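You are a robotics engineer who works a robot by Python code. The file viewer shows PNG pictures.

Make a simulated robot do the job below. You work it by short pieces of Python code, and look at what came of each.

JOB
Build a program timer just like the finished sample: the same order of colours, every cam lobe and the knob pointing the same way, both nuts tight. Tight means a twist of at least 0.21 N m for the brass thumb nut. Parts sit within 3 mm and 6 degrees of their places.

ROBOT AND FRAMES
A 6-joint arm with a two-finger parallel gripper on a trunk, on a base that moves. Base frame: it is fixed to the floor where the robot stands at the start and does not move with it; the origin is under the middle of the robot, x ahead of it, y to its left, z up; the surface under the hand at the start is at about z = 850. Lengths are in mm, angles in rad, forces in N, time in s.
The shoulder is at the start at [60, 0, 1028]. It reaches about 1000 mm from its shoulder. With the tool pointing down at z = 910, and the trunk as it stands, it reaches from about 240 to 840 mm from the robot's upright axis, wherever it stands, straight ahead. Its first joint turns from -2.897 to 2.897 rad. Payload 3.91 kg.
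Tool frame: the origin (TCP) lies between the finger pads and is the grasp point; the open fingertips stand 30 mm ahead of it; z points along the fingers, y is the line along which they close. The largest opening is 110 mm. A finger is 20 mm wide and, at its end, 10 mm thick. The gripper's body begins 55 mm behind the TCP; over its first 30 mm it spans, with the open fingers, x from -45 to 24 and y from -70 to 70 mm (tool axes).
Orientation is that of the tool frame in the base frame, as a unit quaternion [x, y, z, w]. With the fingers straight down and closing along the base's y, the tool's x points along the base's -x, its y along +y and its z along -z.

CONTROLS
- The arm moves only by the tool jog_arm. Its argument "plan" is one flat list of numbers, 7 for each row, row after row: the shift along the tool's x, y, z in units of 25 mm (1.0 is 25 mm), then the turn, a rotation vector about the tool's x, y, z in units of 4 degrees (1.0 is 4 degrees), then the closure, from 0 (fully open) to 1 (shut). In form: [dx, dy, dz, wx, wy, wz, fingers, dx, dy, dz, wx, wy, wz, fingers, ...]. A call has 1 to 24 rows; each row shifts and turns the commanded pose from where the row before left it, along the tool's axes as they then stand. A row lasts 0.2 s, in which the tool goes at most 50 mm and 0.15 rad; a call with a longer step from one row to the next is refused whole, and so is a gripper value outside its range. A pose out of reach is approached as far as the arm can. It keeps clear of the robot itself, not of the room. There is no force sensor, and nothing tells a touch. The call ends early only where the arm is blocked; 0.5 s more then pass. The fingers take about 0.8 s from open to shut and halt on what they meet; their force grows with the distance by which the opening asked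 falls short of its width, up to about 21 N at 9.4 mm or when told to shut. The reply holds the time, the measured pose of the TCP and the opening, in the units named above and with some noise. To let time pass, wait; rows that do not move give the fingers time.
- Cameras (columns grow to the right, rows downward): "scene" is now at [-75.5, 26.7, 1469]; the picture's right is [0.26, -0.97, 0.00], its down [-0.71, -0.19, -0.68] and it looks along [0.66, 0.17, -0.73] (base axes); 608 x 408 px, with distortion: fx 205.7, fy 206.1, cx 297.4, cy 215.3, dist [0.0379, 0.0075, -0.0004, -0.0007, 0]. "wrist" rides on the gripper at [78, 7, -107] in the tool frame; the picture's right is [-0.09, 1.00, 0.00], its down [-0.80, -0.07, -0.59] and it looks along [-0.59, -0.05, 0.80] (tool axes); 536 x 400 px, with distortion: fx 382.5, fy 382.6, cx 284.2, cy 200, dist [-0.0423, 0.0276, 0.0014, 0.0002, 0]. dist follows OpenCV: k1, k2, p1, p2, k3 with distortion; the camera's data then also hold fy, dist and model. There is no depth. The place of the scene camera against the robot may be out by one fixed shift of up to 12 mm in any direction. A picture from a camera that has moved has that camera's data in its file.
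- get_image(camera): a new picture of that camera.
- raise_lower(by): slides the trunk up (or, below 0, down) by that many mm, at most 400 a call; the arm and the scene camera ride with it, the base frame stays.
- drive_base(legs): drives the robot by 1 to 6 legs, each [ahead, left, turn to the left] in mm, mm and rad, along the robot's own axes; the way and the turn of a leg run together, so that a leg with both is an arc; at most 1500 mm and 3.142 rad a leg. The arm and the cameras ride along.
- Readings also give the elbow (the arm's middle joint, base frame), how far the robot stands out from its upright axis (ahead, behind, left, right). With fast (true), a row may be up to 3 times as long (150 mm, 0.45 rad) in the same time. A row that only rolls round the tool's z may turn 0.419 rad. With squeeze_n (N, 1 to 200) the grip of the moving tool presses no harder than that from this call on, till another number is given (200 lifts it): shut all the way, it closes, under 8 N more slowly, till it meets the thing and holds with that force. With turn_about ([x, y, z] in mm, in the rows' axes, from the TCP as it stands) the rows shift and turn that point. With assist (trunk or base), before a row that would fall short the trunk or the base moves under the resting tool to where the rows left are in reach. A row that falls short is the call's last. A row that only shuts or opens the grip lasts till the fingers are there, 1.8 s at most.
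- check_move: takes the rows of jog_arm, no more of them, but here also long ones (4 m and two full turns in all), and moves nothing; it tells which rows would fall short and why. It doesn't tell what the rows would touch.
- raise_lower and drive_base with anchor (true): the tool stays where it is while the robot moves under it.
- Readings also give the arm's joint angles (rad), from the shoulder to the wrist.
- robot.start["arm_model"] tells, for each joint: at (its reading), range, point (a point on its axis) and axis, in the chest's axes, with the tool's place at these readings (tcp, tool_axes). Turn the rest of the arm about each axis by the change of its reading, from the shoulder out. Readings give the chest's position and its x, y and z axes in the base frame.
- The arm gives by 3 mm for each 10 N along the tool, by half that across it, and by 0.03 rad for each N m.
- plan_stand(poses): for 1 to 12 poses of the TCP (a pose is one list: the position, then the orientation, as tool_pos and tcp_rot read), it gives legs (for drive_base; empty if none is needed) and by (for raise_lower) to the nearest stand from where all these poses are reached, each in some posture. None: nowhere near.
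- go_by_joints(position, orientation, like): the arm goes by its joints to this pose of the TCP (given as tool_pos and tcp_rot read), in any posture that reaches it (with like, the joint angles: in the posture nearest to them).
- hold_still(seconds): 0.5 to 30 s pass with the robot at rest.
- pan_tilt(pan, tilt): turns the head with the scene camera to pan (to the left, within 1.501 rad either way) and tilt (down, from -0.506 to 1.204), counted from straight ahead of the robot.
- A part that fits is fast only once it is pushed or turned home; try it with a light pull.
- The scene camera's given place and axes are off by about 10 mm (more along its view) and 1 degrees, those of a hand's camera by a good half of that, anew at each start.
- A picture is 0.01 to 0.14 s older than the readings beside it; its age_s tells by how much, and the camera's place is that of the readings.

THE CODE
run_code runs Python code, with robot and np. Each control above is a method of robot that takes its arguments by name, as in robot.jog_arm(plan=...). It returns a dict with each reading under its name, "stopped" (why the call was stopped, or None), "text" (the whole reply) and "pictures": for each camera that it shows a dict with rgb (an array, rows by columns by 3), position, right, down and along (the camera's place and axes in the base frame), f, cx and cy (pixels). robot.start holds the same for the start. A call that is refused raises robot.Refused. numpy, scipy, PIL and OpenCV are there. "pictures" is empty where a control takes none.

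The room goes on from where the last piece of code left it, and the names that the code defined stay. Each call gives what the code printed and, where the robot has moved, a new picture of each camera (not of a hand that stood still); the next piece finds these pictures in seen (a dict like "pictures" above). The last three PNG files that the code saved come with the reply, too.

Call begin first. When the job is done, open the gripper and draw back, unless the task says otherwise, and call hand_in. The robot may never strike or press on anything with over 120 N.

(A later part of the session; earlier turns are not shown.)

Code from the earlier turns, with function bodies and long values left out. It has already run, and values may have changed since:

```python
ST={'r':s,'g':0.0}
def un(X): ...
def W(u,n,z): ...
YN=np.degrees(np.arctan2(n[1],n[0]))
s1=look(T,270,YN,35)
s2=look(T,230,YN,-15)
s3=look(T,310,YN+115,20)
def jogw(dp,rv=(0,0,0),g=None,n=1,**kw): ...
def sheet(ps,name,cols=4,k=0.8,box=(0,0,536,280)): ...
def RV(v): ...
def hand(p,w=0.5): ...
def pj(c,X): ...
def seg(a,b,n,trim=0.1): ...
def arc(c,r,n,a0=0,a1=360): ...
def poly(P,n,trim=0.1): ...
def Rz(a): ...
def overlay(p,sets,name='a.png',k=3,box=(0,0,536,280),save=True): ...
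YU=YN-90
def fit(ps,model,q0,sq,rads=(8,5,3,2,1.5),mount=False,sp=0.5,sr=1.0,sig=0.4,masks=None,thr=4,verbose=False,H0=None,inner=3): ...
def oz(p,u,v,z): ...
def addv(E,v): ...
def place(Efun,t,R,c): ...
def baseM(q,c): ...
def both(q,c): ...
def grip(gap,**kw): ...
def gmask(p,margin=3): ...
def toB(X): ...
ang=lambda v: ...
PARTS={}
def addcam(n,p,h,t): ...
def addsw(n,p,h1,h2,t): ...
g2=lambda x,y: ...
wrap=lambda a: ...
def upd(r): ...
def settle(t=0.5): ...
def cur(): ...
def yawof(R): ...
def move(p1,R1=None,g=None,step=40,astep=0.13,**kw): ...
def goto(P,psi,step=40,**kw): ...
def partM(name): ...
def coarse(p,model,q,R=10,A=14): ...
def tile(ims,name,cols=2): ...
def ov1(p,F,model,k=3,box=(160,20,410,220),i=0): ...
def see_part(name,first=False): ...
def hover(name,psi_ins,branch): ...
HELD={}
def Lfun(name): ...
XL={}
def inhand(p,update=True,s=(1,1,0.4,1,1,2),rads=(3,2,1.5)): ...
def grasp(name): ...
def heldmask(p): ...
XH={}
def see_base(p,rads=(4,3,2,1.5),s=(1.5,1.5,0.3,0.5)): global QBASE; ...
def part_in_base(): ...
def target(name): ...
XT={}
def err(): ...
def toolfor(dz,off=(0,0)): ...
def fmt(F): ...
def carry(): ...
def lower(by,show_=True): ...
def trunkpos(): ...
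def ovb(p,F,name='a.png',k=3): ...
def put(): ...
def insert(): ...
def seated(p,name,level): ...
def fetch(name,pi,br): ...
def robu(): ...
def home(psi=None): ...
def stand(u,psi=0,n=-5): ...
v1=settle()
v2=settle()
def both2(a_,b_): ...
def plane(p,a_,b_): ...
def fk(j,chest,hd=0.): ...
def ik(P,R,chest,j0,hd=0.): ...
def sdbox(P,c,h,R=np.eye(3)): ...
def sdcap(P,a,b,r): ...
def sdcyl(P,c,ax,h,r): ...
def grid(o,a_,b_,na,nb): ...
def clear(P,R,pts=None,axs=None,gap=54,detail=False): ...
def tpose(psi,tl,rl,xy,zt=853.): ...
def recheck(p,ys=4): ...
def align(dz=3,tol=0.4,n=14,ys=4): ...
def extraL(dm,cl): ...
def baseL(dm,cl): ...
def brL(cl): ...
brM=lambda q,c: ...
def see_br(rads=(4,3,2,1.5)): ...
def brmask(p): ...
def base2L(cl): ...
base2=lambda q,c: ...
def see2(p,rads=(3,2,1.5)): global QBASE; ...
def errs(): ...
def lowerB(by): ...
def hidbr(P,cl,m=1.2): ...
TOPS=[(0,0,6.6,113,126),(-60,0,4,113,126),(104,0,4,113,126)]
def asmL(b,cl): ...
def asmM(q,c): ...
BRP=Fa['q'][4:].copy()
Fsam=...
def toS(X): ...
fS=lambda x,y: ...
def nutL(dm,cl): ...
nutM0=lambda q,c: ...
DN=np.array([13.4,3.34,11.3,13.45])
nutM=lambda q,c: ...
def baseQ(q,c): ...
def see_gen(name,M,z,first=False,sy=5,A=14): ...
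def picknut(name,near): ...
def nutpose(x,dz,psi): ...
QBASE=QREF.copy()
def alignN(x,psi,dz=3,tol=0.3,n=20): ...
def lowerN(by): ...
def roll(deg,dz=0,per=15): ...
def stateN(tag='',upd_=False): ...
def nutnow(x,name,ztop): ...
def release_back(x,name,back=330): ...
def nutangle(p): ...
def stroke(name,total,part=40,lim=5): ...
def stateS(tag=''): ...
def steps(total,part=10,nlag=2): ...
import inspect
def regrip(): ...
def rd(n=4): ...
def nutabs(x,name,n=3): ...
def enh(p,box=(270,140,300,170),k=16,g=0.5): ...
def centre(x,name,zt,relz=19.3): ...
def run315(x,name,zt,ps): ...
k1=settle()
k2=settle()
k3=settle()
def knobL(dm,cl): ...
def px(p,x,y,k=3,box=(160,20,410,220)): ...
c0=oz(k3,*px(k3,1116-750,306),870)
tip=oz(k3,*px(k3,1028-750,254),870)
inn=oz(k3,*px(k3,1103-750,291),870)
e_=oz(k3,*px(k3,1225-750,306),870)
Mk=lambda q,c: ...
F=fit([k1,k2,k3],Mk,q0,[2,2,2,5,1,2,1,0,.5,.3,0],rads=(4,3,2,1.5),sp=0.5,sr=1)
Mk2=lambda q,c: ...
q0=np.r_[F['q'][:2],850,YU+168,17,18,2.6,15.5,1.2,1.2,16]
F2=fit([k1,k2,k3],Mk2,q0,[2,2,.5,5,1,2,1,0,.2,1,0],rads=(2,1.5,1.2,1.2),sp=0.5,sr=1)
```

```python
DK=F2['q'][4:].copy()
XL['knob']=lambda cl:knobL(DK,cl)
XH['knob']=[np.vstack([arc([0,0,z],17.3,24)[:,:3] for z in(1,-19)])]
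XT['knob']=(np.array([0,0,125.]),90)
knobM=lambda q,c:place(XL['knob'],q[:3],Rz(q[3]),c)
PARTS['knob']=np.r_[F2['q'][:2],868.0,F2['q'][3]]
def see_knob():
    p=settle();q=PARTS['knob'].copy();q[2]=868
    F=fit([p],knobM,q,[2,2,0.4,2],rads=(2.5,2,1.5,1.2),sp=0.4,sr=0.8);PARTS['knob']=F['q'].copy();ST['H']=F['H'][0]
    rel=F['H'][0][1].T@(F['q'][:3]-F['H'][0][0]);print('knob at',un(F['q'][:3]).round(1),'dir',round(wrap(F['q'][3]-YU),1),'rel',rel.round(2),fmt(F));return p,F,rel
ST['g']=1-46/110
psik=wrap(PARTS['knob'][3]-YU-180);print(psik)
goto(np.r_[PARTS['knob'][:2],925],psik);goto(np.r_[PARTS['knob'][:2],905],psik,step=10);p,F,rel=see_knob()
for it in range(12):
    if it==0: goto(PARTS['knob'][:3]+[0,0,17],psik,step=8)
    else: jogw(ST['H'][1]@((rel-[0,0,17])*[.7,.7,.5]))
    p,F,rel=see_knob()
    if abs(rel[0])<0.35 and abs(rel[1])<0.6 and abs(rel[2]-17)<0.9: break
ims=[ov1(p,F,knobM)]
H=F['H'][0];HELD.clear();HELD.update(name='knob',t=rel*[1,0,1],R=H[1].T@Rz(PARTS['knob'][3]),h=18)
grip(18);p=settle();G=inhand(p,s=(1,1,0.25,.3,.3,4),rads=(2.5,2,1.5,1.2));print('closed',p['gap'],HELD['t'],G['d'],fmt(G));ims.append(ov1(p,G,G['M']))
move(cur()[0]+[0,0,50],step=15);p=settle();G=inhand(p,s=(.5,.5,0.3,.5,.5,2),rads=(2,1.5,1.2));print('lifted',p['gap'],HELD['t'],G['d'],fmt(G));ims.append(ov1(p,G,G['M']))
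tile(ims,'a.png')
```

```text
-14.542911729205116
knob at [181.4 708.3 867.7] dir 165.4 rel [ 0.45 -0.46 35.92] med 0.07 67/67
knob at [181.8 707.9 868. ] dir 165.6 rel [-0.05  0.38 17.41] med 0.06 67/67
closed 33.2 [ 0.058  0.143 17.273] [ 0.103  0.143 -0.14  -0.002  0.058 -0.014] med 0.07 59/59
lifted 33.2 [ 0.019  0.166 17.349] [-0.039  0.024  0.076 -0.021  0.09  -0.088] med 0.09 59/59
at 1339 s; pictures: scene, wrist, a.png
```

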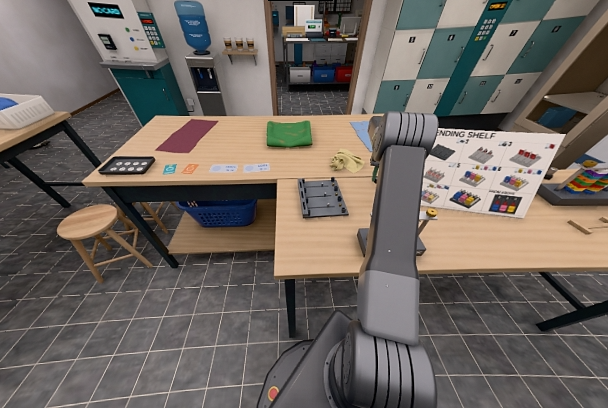

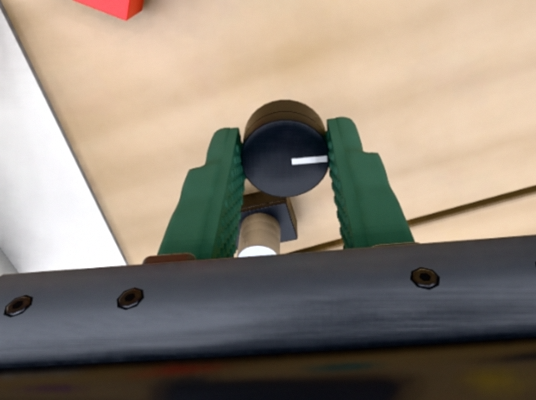

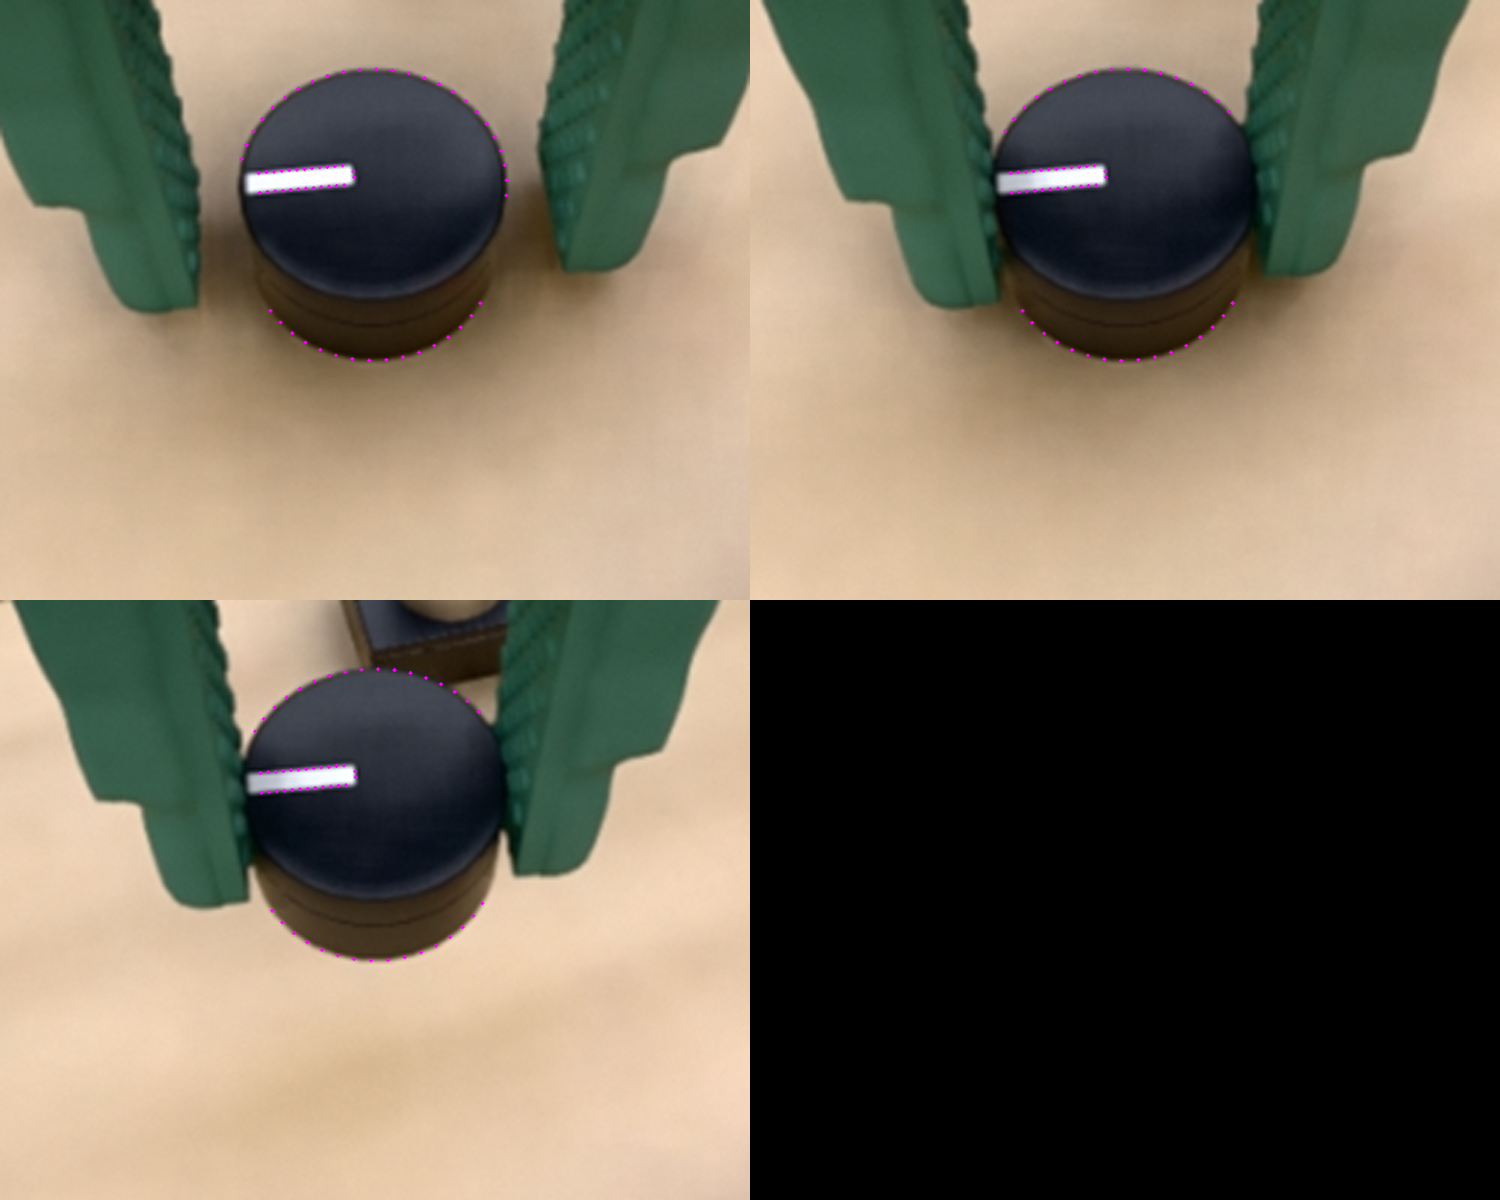

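```python
TOPS+= [(-60,0,14.5,113,131),(104,0,14.5,113,131)]
move(np.r_[cur()[0][:2],1105],step=25)
goto(W(112,520,1105),-30,step=25)
P,psi=toolfor(50);print(un(P),psi)
goto(np.r_[P[:2],1105],-45,step=25);pa=settle();Fa=see_base(pa);print(fmt(Fa),un(QBASE[:3]),QBASE[3]-YU)
goto(np.r_[P[:2],1105],psi);p=settle();G=inhand(p,s=(.5,.5,0.3,.5,.5,2),rads=(2,1.5,1.2));print(G['d'],fmt(G));F=see_base(p);print(fmt(F),un(QBASE[:3]),QBASE[3]-YU,err())
def shaftov(p,F):
    c=F['cams'][0];E=baseQ(F['q'],c);sq=poly([[-4,-4,125],[4,-4,125],[4,4,125],[-4,4,125]],[3,3],0.0)[:,:3]@Rz(F['q'][3]).T+F['q'][:3]
    return overlay(p,[(pj(c,E[F['obs'][0][2],:3]),(255,0,255)),(pj(c,sq),(255,0,0))],k=4,box=(110,0,460,210),save=False)
tile([shaftov(pa,Fa)],'a.png',1);tile([shaftov(p,F)],'b.png',1)
```

```text
[ 112.242  398.737 1101.858] -90.0395633328418
med 0.23 34/37 [112.756 399.362 891.56 ] -0.18484171205089694
[-0.085 -0.01   0.151 -0.038  0.159  0.007] med 0.08 59/59
med 0.22 69/77 [112.309 399.485 891.74 ] -0.21177446041571812 [-0.525 -1.191 55.213 -0.08   0.389  0.235]
at 1348 s; pictures: scene, wrist, a.png, b.png
```

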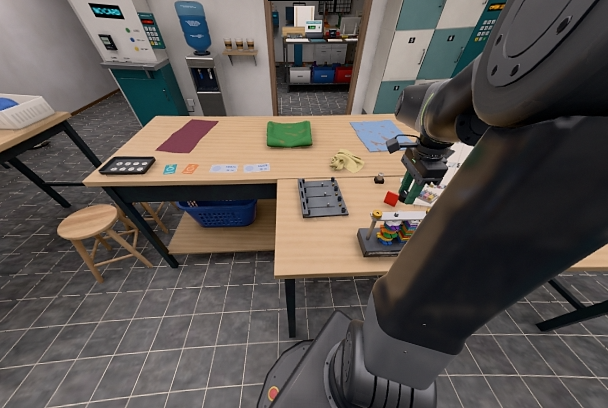

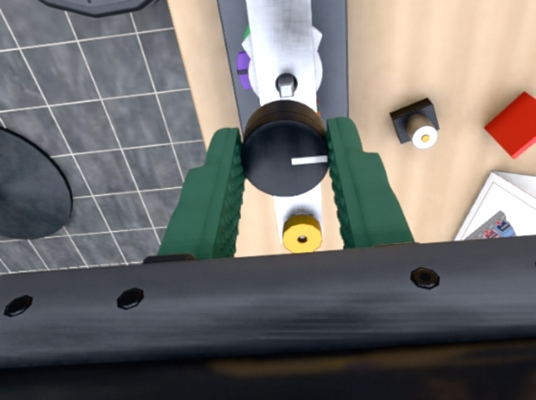

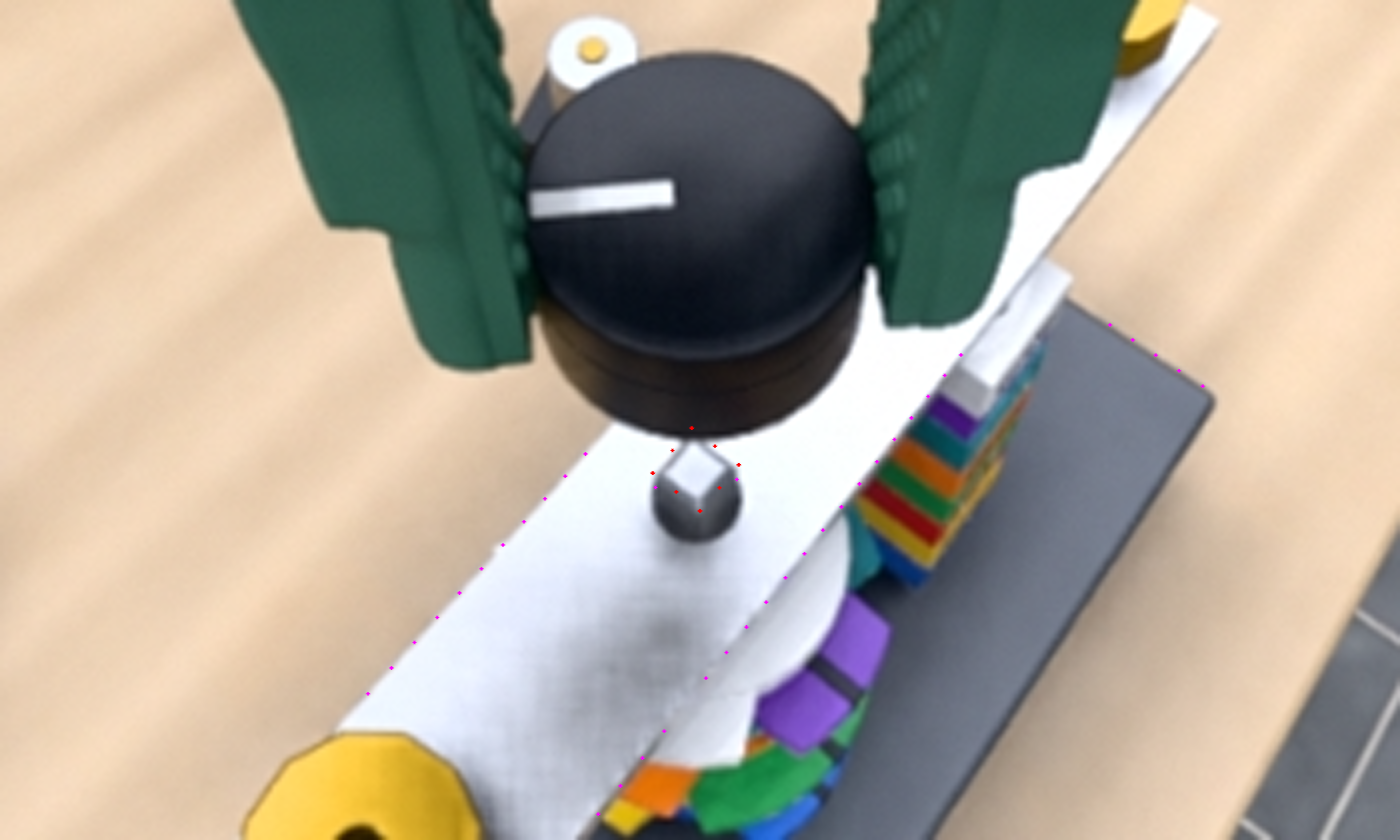

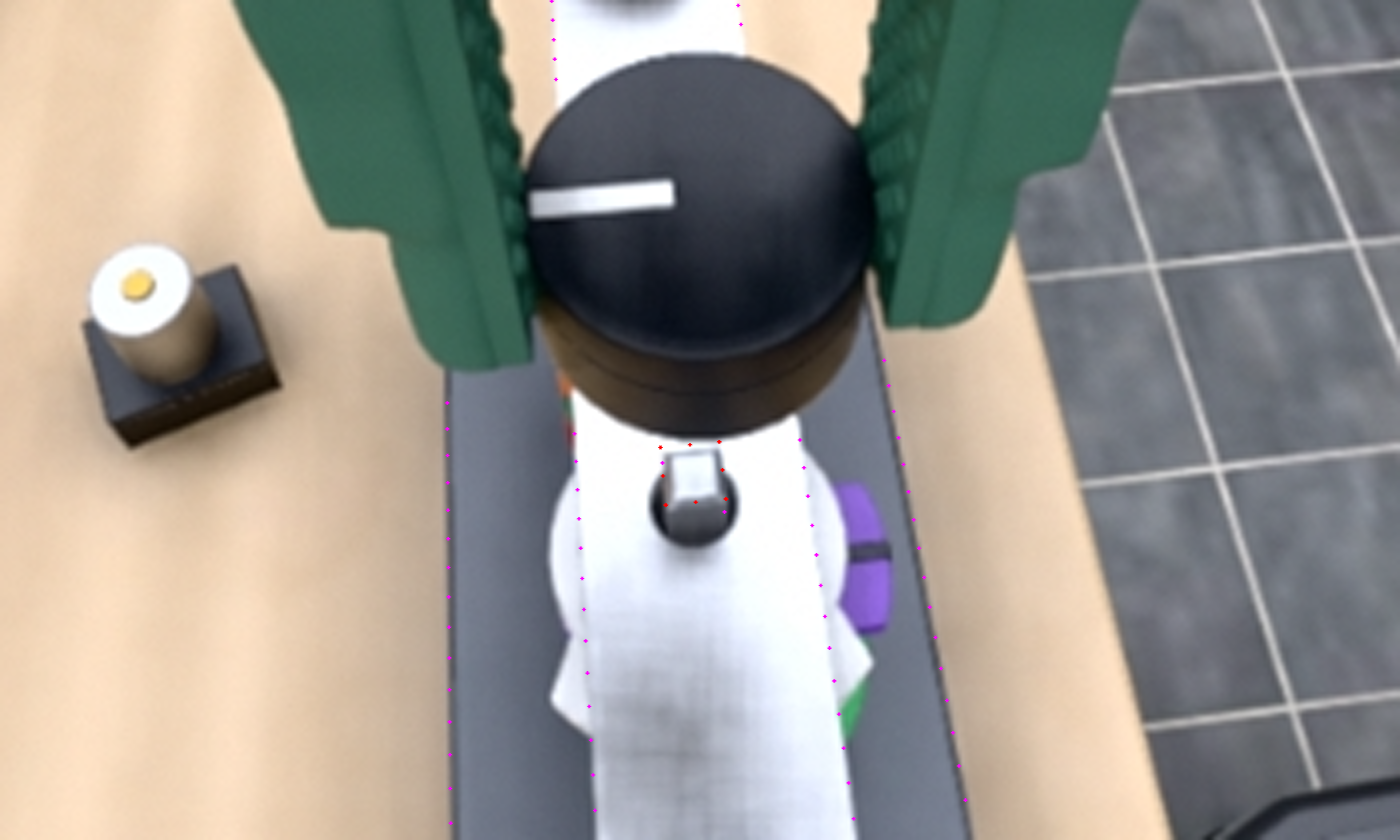

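```python
def asmL2(cl):
    out=[asmL(BRP,cl)]
    for t_,a_ in (((104.1,0.1,129.4),12),((-59.7,0.0,129.5),8)):
        out.append(place(lambda c_:nutL(DN,c_),np.array(t_),Rz(a_),(cl,None)))
    return np.vstack(out)
def baseQ(q,c): return place(asmL2,q[:3],Rz(q[3]),c)
for it in range(14):
    p=settle();F=see_base(p);e=err();print(it,fmt(F),'err',e.round(2),un(QBASE[:3]).round(2),round(QBASE[3]-YU,2))
    if max(abs(e[:2]))<0.3 and abs(e[3])<0.5 and abs(e[2]-52)<2.5: break
    jogw(Rz(QBASE[3])@(-(e[:3]-[0,0,52])*[.7,.7,.5]),(0,0,-e[3]*(abs(e[3])>0.3)))
ims=[shaftov(p,F)]
p,e,G=lower(-25)
p,e,G=lower(-(e[2]-4));ims.append(shaftov(p,see_base(p)))
tile(ims[:1],'a.png',1);tile(ims[1:],'b.png',1)
```

```text
0 med 0.27 124/141 err [ 0.45 -1.28 55.38 -0.15  0.39  0.21] [111.37 399.61 891.7 ] -0.13
1 med 0.24 130/138 err [ 0.34 -0.54 53.96 -0.14  0.35  0.24] [112.01 400.17 891.78] -0.09
2 med 0.21 120/127 err [ 0.86  0.22 51.93 -0.15  0.37  0.25] [111.91 400.44 891.62] -0.14
3 med 0.26 113/122 err [-0.61  0.04 51.99 -0.15  0.35  0.26] [112.06 400.13 891.76] -0.12
4 med 0.26 113/120 err [-0.56  0.04 51.9  -0.15  0.35  0.27] [112.02 400.1  891.77] -0.11
5 med 0.26 114/121 err [-0.62  0.03 51.95 -0.15  0.35  0.27] [112.07 400.11 891.75] -0.12
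6 med 0.21 112/125 err [ 0.97  0.63 51.54 -0.17  0.37  0.3 ] [111.43 399.58 891.49] -0.08
7 med 0.21 125/127 err [-0.31  0.26 51.98 -0.14  0.32  0.26] [112.21 399.9  891.63] -0.12
8 med 0.26 108/120 err [-0.06 -0.03 51.31 -0.18  0.32  0.26] [112.03 399.93 891.69] -0.07
trunk -25 [-419.0, 121.0] med 0.19 83/86 err [-0.61  0.29 26.79 -0.02  0.38  0.27] slip [-0.11  0.03  0.17  0.1   0.29 -0.1 ] med 0.08 58/59 [-0.468, 0.281, 0.0, 1.569, 0.0, 1.293, 1.299]
trunk -22.793288681042498 [-397.0, 143.0] med 0.24 72/79 err [-0.54  0.54  3.9  -0.26  0.4   0.28] slip [ 0.55  0.08 -0.86  1.21  0.07 -0.14] med 0.11 59/59 [-0.468, 0.283, 0.0, 1.571, 0.0, 1.29, 1.299]
at 1358 s; pictures: scene, wrist, a.png, b.png
```

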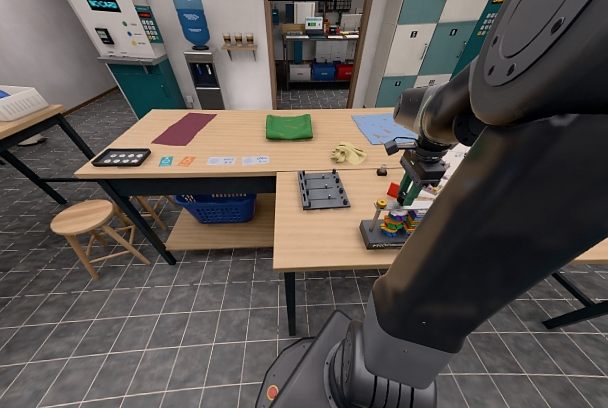

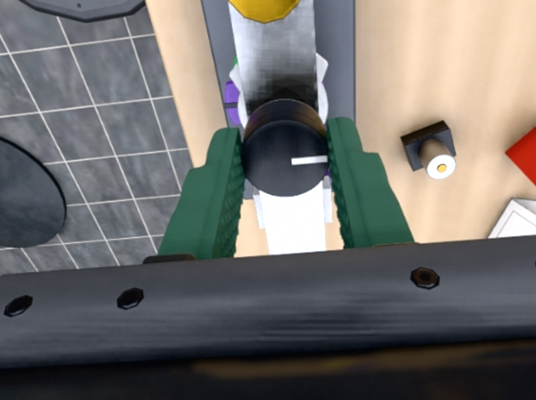

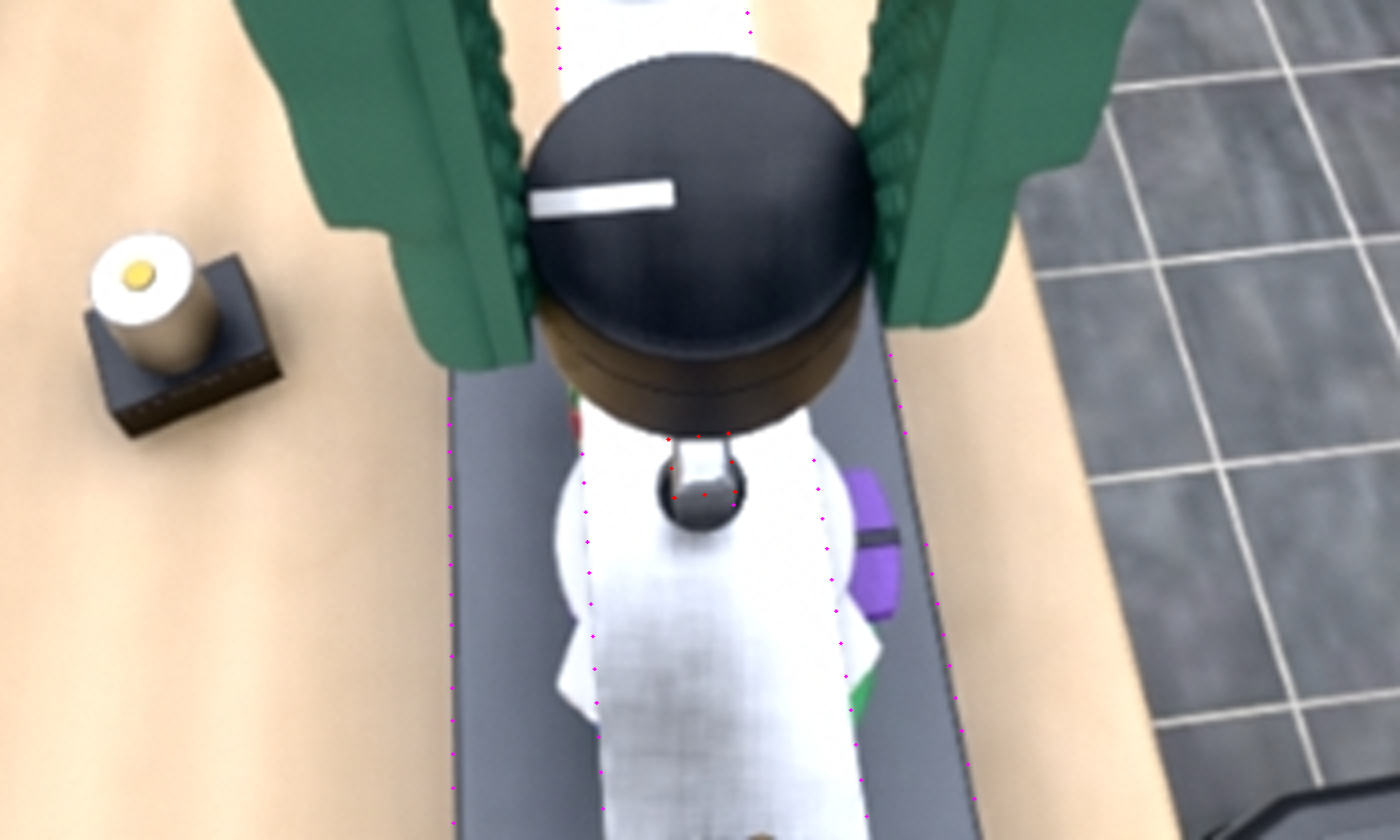

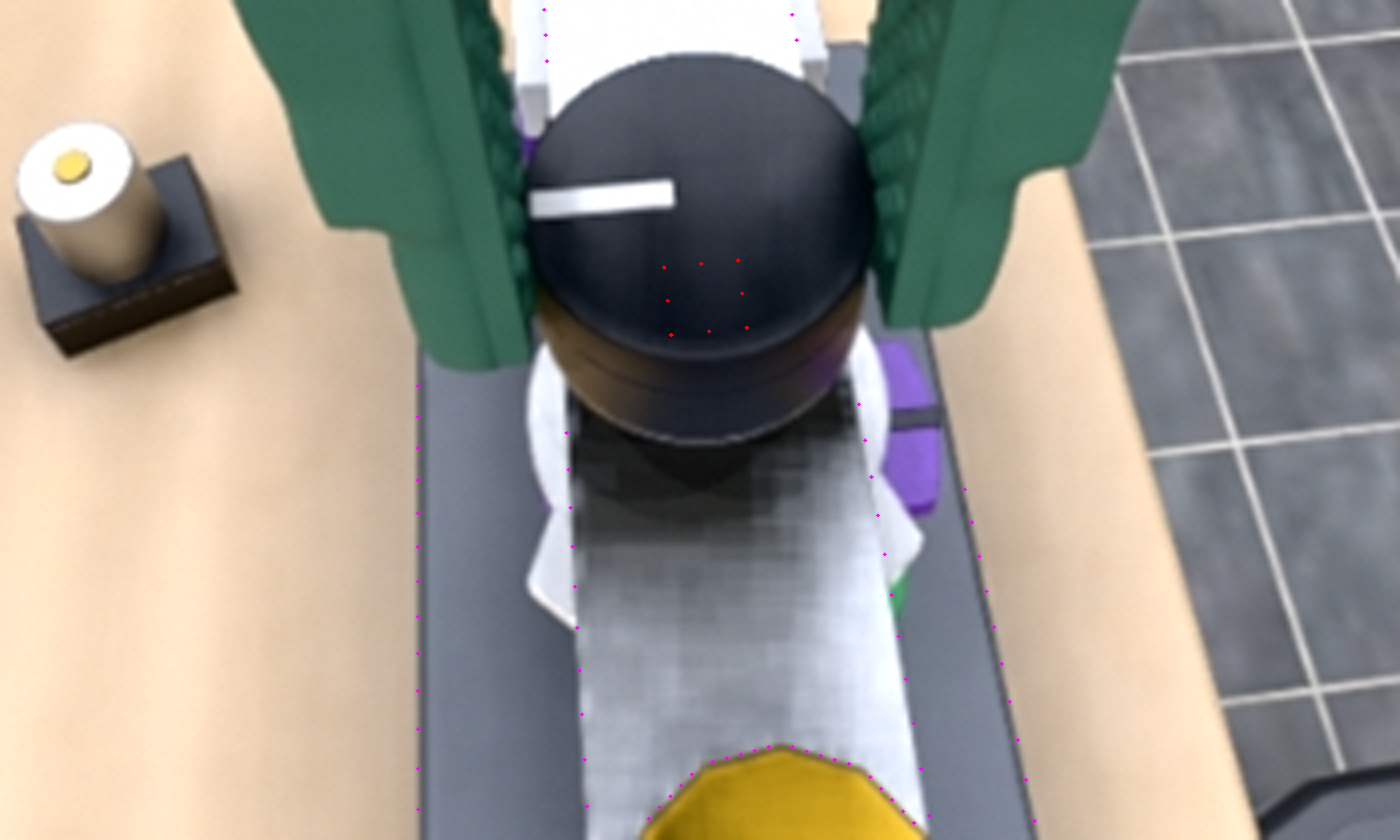

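```python
def stripe(p):
    g=p['rgb'][150:172,286:318].astype(float).mean(2);w=np.clip(g-120,0,None);vv,uu=np.mgrid[150:172,286:318]
    return np.round([(w*uu).sum()/w.sum(),(w*vv).sum()/w.sum()],2)
for it in range(16):
    p=settle();F=see_base(p);e=err();print(it,fmt(F),'err',e.round(2),stripe(p))
    if max(abs(e[:2]))<0.3 and abs(e[3])<0.5 and abs(e[2]-3.5)<1.2: break
    jogw(Rz(QBASE[3])@(-(e[:3]-[0,0,3.5])*[.7,.7,.5]),(0,0,-e[3]*(abs(e[3])>0.3)))
s0=stripe(p);ps=[p]
for by in (-3,-2,-2,-2,-2):
    p,e,G=lower(by);ps.append(p);print('    stripe',stripe(p)-s0,'top',toB(ST['H'][0]+ST['H'][1]@HELD['t']).round(2))
    if np.abs(stripe(p)-s0).max()>0.8: break
sheet(ps,'a.png',cols=3,k=3,box=(205,55,365,205))
```

```text
0 med 0.23 75/82 err [-0.55  0.51  4.   -0.23  0.4   0.27] [303.98 160.2 ]
1 med 0.24 71/78 err [ 0.29 -0.84  4.16 -0.14  0.38  0.29] [303.91 160.21]
2 med 0.28 71/79 err [ 0.3  -0.08  3.75 -0.2   0.37  0.29] [303.86 160.21]
3 med 0.22 72/81 err [-0.47  0.7   2.53 -0.23  0.3   0.3 ] [304.03 160.18]
4 med 0.17 64/73 err [-0.54 -0.02  3.71 -0.37  0.37  0.26] [304.17 160.17]
5 med 0.26 65/72 err [0.47 0.47 4.1  0.3  0.3  0.37] [304.16 160.18]
6 med 0.24 69/77 err [ 0.48  0.25  3.53 -0.2   0.44  0.45] [303.92 160.2 ]
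7 med 0.21 59/71 err [-0.48 -0.27  3.34 -0.33  0.39  0.41] [304.2  160.16]
8 med 0.20 72/81 err [-0.48 -0.49  3.88  0.26  0.44  0.45] [303.88 160.22]
9 med 0.23 70/77 err [-0.44  0.24  3.36  0.31  0.45  0.45] [304.04 160.18]
10 med 0.22 71/77 err [ 0.63  0.36  3.04 -0.2   0.43  0.51] [303.98 160.2 ]
11 med 0.23 68/77 err [ 0.66 -0.27  3.97 -0.18  0.39  0.5 ] [304.07 160.18]
12 med 0.17 72/81 err [-0.26  0.53  3.35 -0.24  0.41  0.51] [304.   160.19]
13 med 0.23 73/80 err [-0.47 -0.78  4.62 -0.21  0.42  0.54] [303.9  160.21]
14 med 0.20 70/80 err [-0.32 -0.03  3.49 -0.25  0.47  0.5 ] [304.05 160.18]
15 med 0.19 71/81 err [-0.33 -0.05  3.67 -0.24  0.46  0.5 ] [303.88 160.2 ]
trunk -3 [-394.0, 146.0] med 0.22 72/77 err [ 0.64 -0.7   0.9  -0.21  0.45  0.52] slip [ 0.59  0.08 -0.91  1.24  0.03 -0.17] med 0.13 59/59 [-0.464, 0.283, 0.0, 1.571, 0.0, 1.293, 1.297]
    stripe [ 0.11 -0.01] top [  0.78  -0.53 143.89]
trunk -2 [-392.0, 148.0] med 0.19 76/80 err [ 0.54 -0.46 -1.56 -0.19  0.41  0.43] slip [ 0.59  0.04 -0.92  1.24  0.16 -0.21] med 0.12 58/59 [-0.466, 0.281, 0.0, 1.569, 0.0, 1.297, 1.297]
    stripe [-0.04  0.01] top [  0.67  -0.33 141.44]
trunk -2 [-390.0, 150.0] med 0.21 74/79 err [ 0.56 -0.47 -2.96 -0.24  0.35  0.43] slip [ 0.6   0.08 -0.95  1.25  0.1  -0.09] med 0.13 58/59 [-0.466, 0.281, 0.0, 1.571, 0.0, 1.292, 1.297]
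    stripe [ 0.09 -0.01] top [  0.67  -0.34 140.04]
trunk -2 [-388.0, 152.0] med 0.13 61/73 err [ 0.61 -0.5  -5.99 -0.35  0.38  0.4 ] slip [ 0.51  0.03 -0.75  1.13 -0.23 -0.08] med 0.14 57/59 [-0.466, 0.281, 0.0, 1.571, 0.0, 1.293, 1.297]
    stripe [ 0.29 -0.03] top [  0.73  -0.38 137.01]
trunk -2 [-386.0, 154.0] med 0.14 72/81 err [ 0.64 -0.48 -7.46 -0.29  0.39  0.42] slip [ 0.56  0.05 -0.87  1.23 -0.12 -0.01] med 0.12 58/59 [-0.466, 0.283, 0.0, 1.573, 0.0, 1.29, 1.297]
    stripe [ 0.16 -0.02] top [  0.76  -0.35 135.53]
at 1380 s; pictures: scene, wrist, a.png
```

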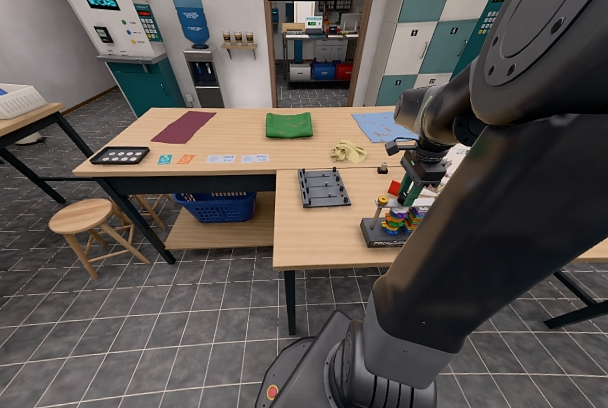

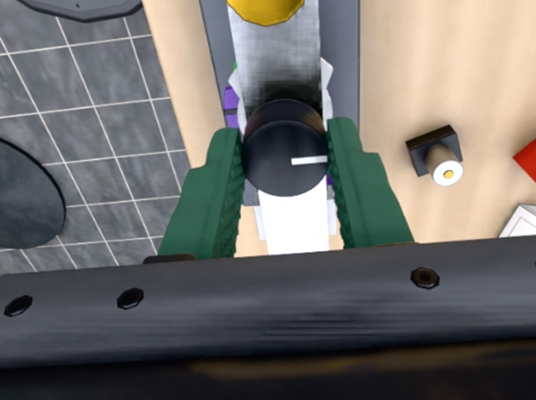

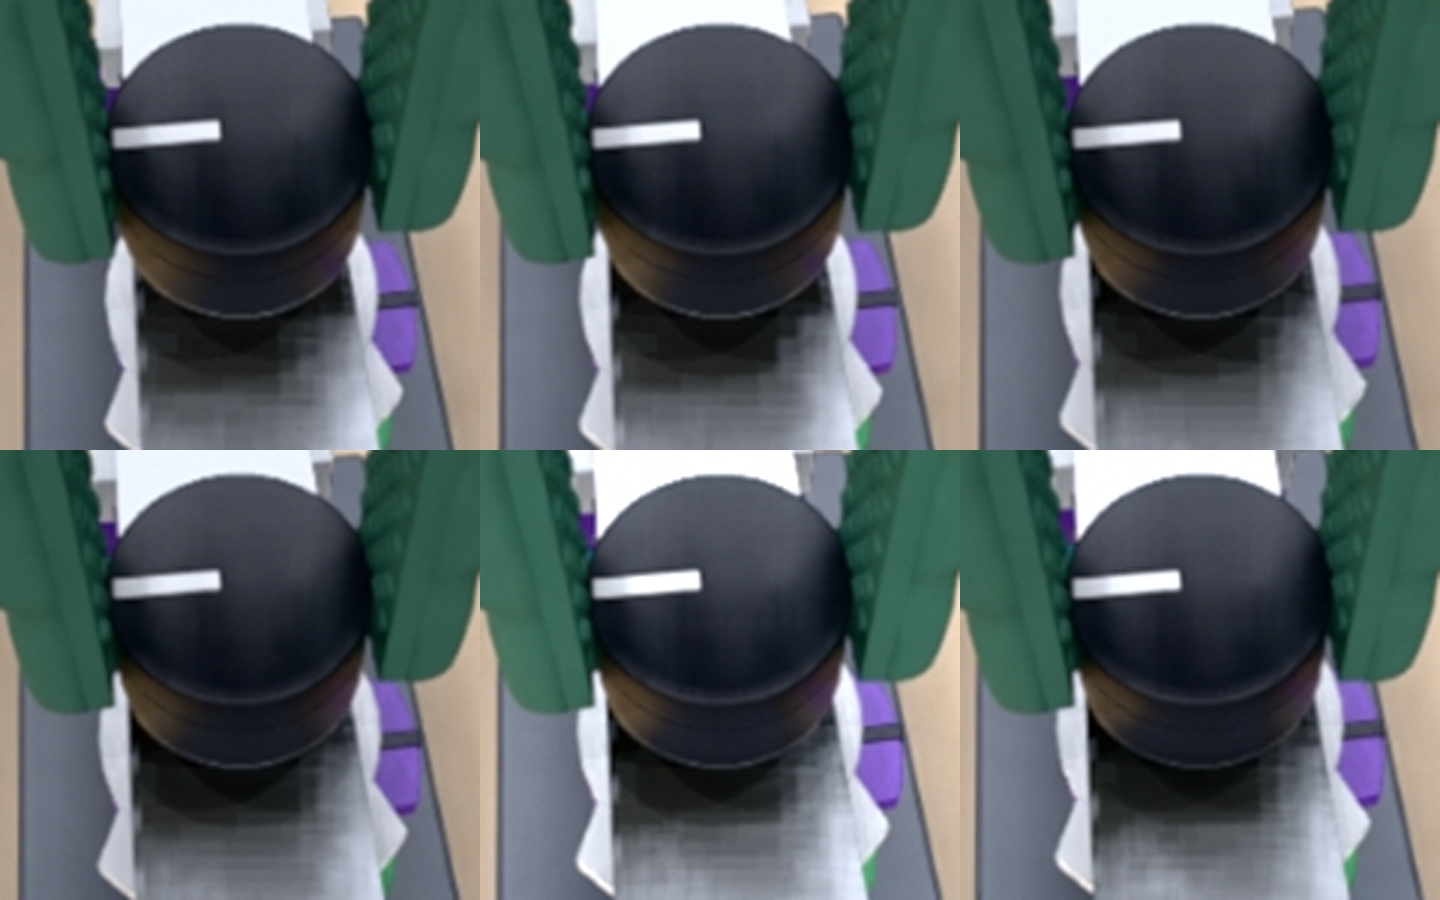

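```python
for by in (-1.5,-1.5,-1.5,-1.5):
    p,e,G=lower(by);ps.append(p);print('    stripe',stripe(p)-s0,'top',toB(ST['H'][0]+ST['H'][1]@HELD['t']).round(2),hand(p)[0][2])
    if np.abs(stripe(p)-s0).max()>0.8: break
sheet(ps[-4:],'a.png',cols=2,k=3,box=(205,55,365,205))
```

```text
trunk -1.5 [-384.0, 156.0] med 0.16 71/80 err [ 0.6  -0.49 -8.9  -0.3   0.37  0.4 ] slip [ 0.56  0.05 -0.87  1.24  0.   -0.1 ] med 0.12 59/59 [-0.466, 0.281, 0.0, 1.569, 0.0, 1.293, 1.297]
    stripe [ 0.06 -0.01] top [  0.72  -0.36 134.1 ] 1042.9378201714242
trunk -1.5 [-383.0, 157.0] med 0.18 69/80 err [  0.55  -0.48 -10.    -0.32   0.4    0.44] slip [ 0.54  0.07 -0.85  1.16  0.13 -0.11] med 0.11 58/58 [-0.466, 0.283, 0.0, 1.573, 0.0, 1.29, 1.297]
    stripe [ 0.09 -0.01] top [  0.67  -0.35 133.  ] 1042.354625764001
trunk -1.5 [-381.0, 159.0] med 0.22 74/79 err [  0.57  -0.15 -10.22  -0.3    0.39   0.28] slip [ 0.57  0.08 -0.85  0.98  0.06 -0.09] med 0.11 58/59 [-0.466, 0.279, 0.0, 1.567, 0.0, 1.295, 1.297]
    stripe [ 0.06 -0.1 ] top [  0.69  -0.06 132.78] 1042.3780269785673
trunk -1.5 [-380.0, 160.0] med 0.20 73/79 err [  0.59  -0.14 -10.34  -0.28   0.39   0.29] slip [ 0.55  0.07 -0.8   0.98 -0.02 -0.07] med 0.09 58/58 [-0.466, 0.279, 0.0, 1.567, 0.0, 1.295, 1.297]
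    stripe [ 0.17 -0.11] top [  0.72  -0.05 132.66] 1042.3768564991701
at 1385 s; pictures: scene, wrist, a.png
```

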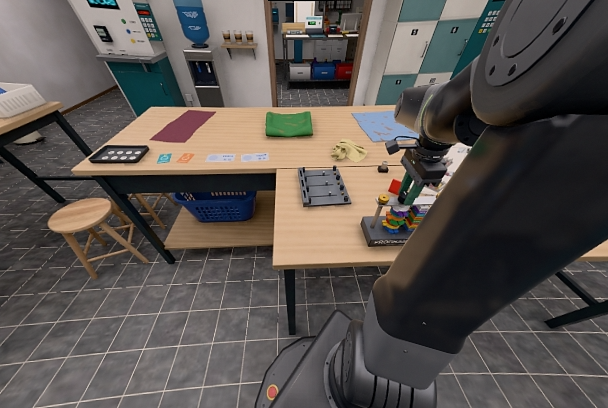

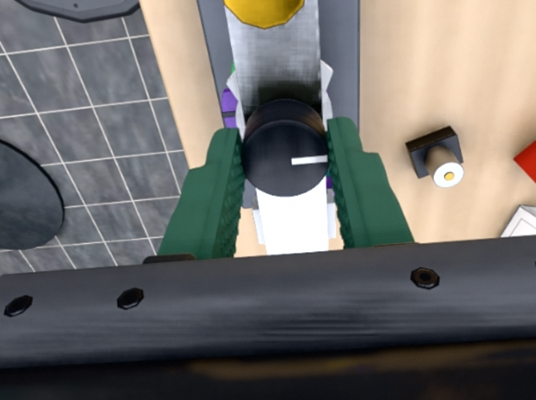

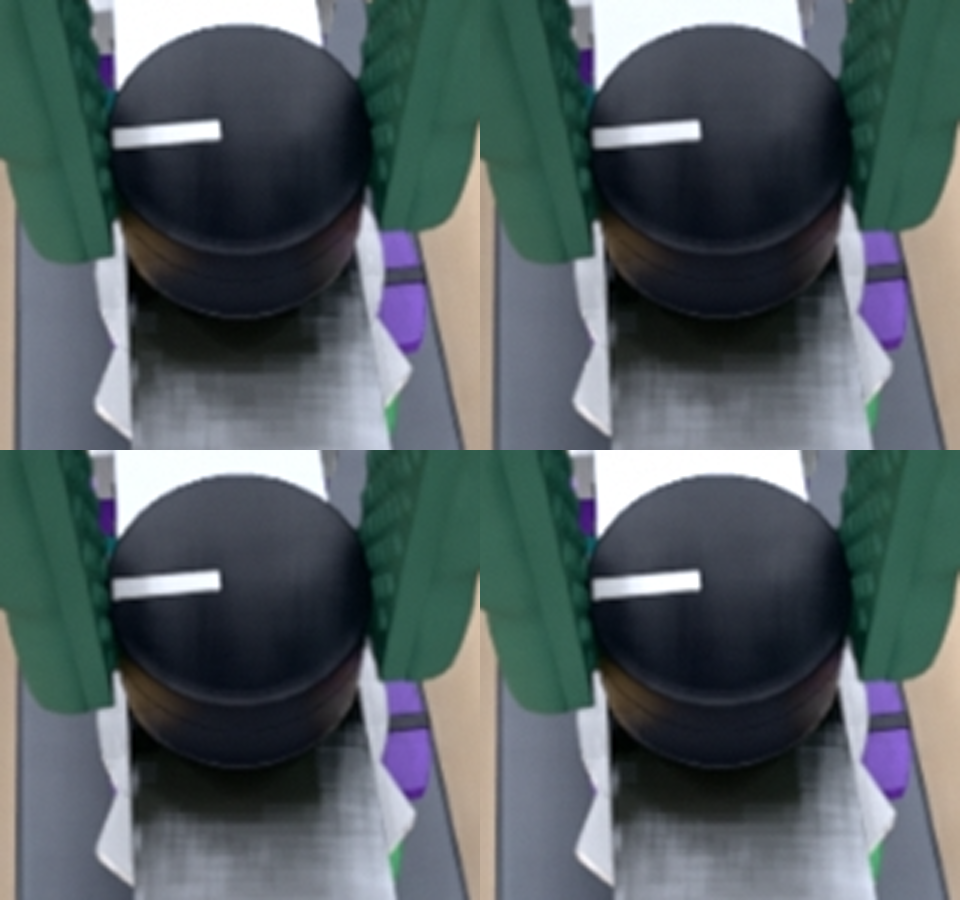

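```python
p,e,G=lower(3)
print(Fsam['q'],len(Fsam['cams']))
qS=Fsam['q']
Hs=Fsam['H']
q0=np.r_[qS[:3]+[0,0,133],qS[3]+90]
try:
    Gs=fit([s1,s2,s3],knobM,q0,[1,1,2,3],rads=(2.5,2,1.5,1.2),sp=1e-3,sr=1e-3,H0=Hs[:3])
    print(toS(Gs['q'][:3]),wrap(Gs['q'][3]-qS[3]),fmt(Gs))
    ims=[]
    for i,pp in enumerate([s1,s2,s3]):
        uv=pj(Gs['cams'][i],Gs['q'][None,:3]-[0,0,8])[0].astype(int)
        ims.append(ov1(pp,Gs,knobM,k=5,box=(uv[0]-50,uv[1]-45,uv[0]+50,uv[1]+45),i=i))
    tile(ims,'a.png',3)
except Exception as ex: print(ex)
```

```text
trunk 3 [-383.0, 157.0] med 0.21 75/79 err [  0.57  -0.15 -10.21  -0.29   0.4    0.31] slip [ 0.57  0.08 -0.84  0.97  0.01 -0.06] med 0.10 58/58 [-0.466, 0.279, 0.0, 1.567, 0.0, 1.297, 1.297]
[1122.909 -280.119  891.733  130.197    0.384    0.179  114.064   -0.001    0.068] 5
[  0.177   0.276 133.19 ] 90.39524267560301 med 0.27 190/198
at 1386 s; pictures: scene, wrist, a.png
```

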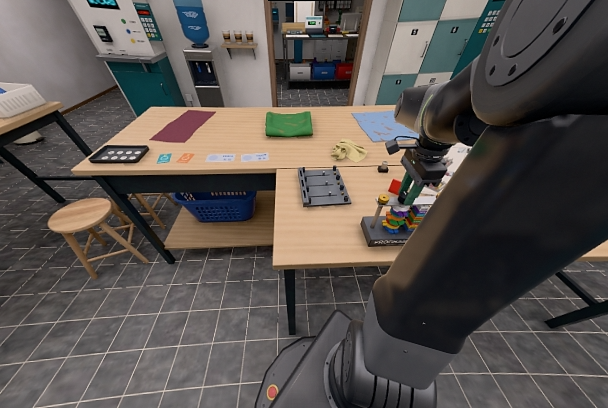

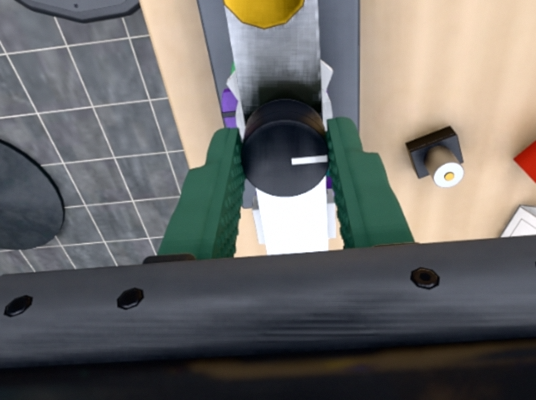

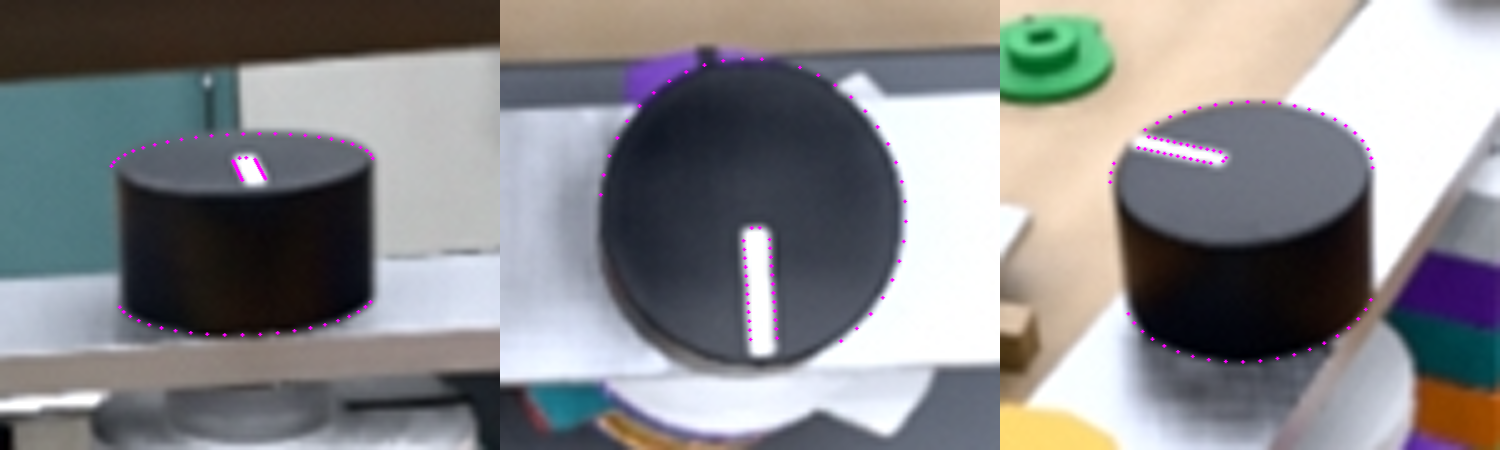

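```python
for by in (1.5,1.5,-3,-3,-2,5):
    p,e,G=lower(by);print('    stripe',stripe(p)-s0,'top',toB(ST['H'][0]+ST['H'][1]@HELD['t']).round(2),hand(p)[0][2])
```

```text
trunk 1.5 [-384.0, 156.0] med 0.21 74/79 err [  0.56  -0.15 -10.17  -0.32   0.42   0.31] slip [ 0.57  0.08 -0.84  0.92 -0.01 -0.01] med 0.10 58/59 [-0.466, 0.279, 0.0, 1.567, 0.0, 1.297, 1.297]
    stripe [ 0.02 -0.11] top [  0.7   -0.05 132.83] 1042.3956946467051
trunk 1.5 [-386.0, 154.0] med 0.14 71/80 err [ 0.68 -0.4  -7.95 -0.31  0.42  0.49] slip [ 0.57  0.07 -0.82  0.87 -0.19  0.07] med 0.13 57/59 [-0.466, 0.281, 0.0, 1.566, 0.0, 1.299, 1.297]
    stripe [ 0.13 -0.12] top [  0.81  -0.25 135.05] 1044.1365488824395
trunk -3 [-383.0, 157.0] med 0.16 72/80 err [  0.74  -0.49 -10.72  -0.28   0.4    0.46] slip [ 0.56  0.06 -0.81  0.99  0.04 -0.08] med 0.08 58/59 [-0.464, 0.283, 0.0, 1.573, 0.0, 1.292, 1.297]
    stripe [ 0.19 -0.13] top [  0.87  -0.35 132.28] 1041.4667071913009
trunk -3 [-380.0, 160.0] med 0.15 67/77 err [  0.74  -0.48 -11.52  -0.29   0.3    0.37] slip [ 0.57  0.07 -0.83  0.95  0.02 -0.04] med 0.08 58/59 [-0.464, 0.279, 0.0, 1.567, 0.0, 1.299, 1.295]
    stripe [ 0.13 -0.14] top [  0.83  -0.37 131.48] 1040.7100352592408
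trunk -2 [-378.0, 162.0] med 0.17 69/78 err [  0.74  -0.48 -11.47  -0.27   0.24   0.29] slip [ 0.57  0.07 -0.83  0.93  0.01 -0.04] med 0.11 58/58 [-0.464, 0.279, 0.0, 1.567, 0.0, 1.297, 1.295]
    stripe [ 0.07 -0.12] top [  0.81  -0.39 131.52] 1040.6148701987336
trunk 5 [-383.0, 157.0] med 0.16 68/79 err [  0.71  -0.51 -11.06  -0.31   0.3    0.46] slip [ 0.56  0.08 -0.83  0.88 -0.02 -0.01] med 0.11 58/59 [-0.464, 0.279, 0.0, 1.566, 0.0, 1.3, 1.295]
    stripe [-0.04 -0.09] top [  0.8   -0.36 131.94] 1041.0266286105427
at 1392 s; pictures: scene, wrist
```

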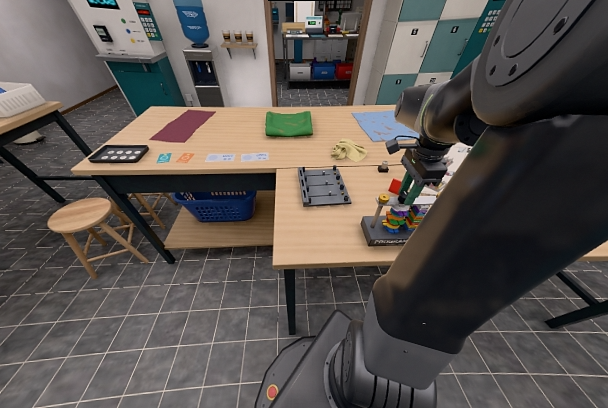

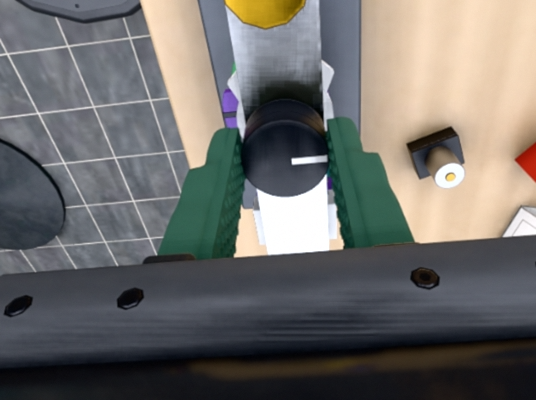

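```python
for by in (1.5,1.5,1.5):
    p,e,G=lower(by);zt=toB(ST['H'][0]+ST['H'][1]@HELD['t']);print('    stripe',stripe(p)-s0,'top',zt.round(2),hand(p)[0][2])
    if zt[2]>133.5: break
```

```text
trunk 1.5 [-384.0, 156.0] med 0.21 72/80 err [ 0.63 -0.5  -8.97 -0.31  0.34  0.45] slip [ 0.57  0.08 -0.85  0.9  -0.03 -0.03] med 0.12 58/59 [-0.464, 0.281, 0.0, 1.569, 0.0, 1.295, 1.295]
    stripe [-0.07 -0.09] top [  0.74  -0.36 134.02] 1043.569555440266
at 1393 s; pictures: scene, wrist
```

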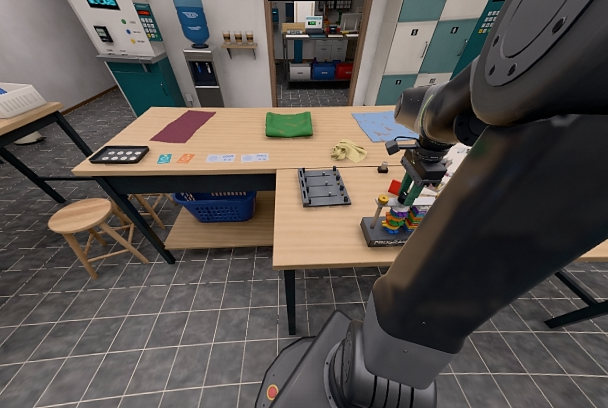

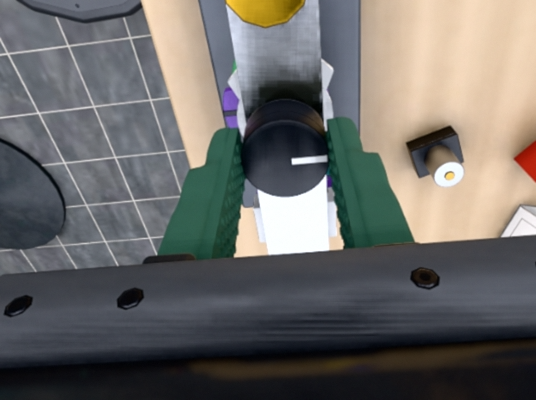

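```python
for by in (-3,-3,3):
    p,e,G=lower(by);zt=toB(ST['H'][0]+ST['H'][1]@HELD['t']);print('    stripe',stripe(p)-s0,'top',zt.round(2),hand(p)[0][2])
grip(48);p=settle();HELD_old=dict(HELD);F=see_base(p)
G=fit([p],knobM,np.r_[QBASE[:3]+[0,0,132.8],QBASE[3]+90],[.3,.3,1.5,2],rads=(2.5,2,1.5,1.2),sp=1e-3,sr=1e-3,H0=F['H'])
print(toB(G['q'][:3]),wrap(G['q'][3]-QBASE[3]),fmt(G))
tile([ov1(p,G,knobM)],'a.png',1)
upd(robot.raise_lower(by=60.));HELD.clear();print(trunkpos(),un(cur()[0]))
```

```text
trunk -3 [-381.0, 159.0] med 0.12 62/71 err [  0.76  -0.54 -11.53  -0.35   0.34   0.42] slip [ 0.54  0.04 -0.77  1.   -0.08 -0.06] med 0.10 58/59 [-0.464, 0.283, 0.0, 1.573, 0.0, 1.29, 1.295]
    stripe [ 0.25 -0.13] top [  0.87  -0.41 131.47] 1040.5207937484645
trunk -3 [-378.0, 162.0] med 0.12 66/76 err [  0.76  -0.48 -11.75  -0.28   0.33   0.31] slip [ 0.55  0.06 -0.8   0.93 -0.03 -0.12] med 0.08 59/59 [-0.464, 0.279, 0.0, 1.567, 0.0, 1.295, 1.295]
    stripe [ 0.15 -0.11] top [  0.86  -0.39 131.25] 1040.20260494774
trunk 3 [-381.0, 159.0] med 0.15 67/77 err [  0.73  -0.53 -11.55  -0.31   0.36   0.42] slip [ 0.56  0.07 -0.84  0.97 -0.03  0.01] med 0.11 58/59 [-0.464, 0.279, 0.0, 1.567, 0.0, 1.299, 1.295]
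    stripe [ 0.06 -0.11] top [  0.85  -0.4  131.45] 1040.3474210798188
[ -0.273  -0.308 133.63 ] 88.80375754938234 med 0.13 65/66
99.0 [ 112.225  398.218 1099.2  ]
at 1399 s; pictures: scene, wrist, a.png
```

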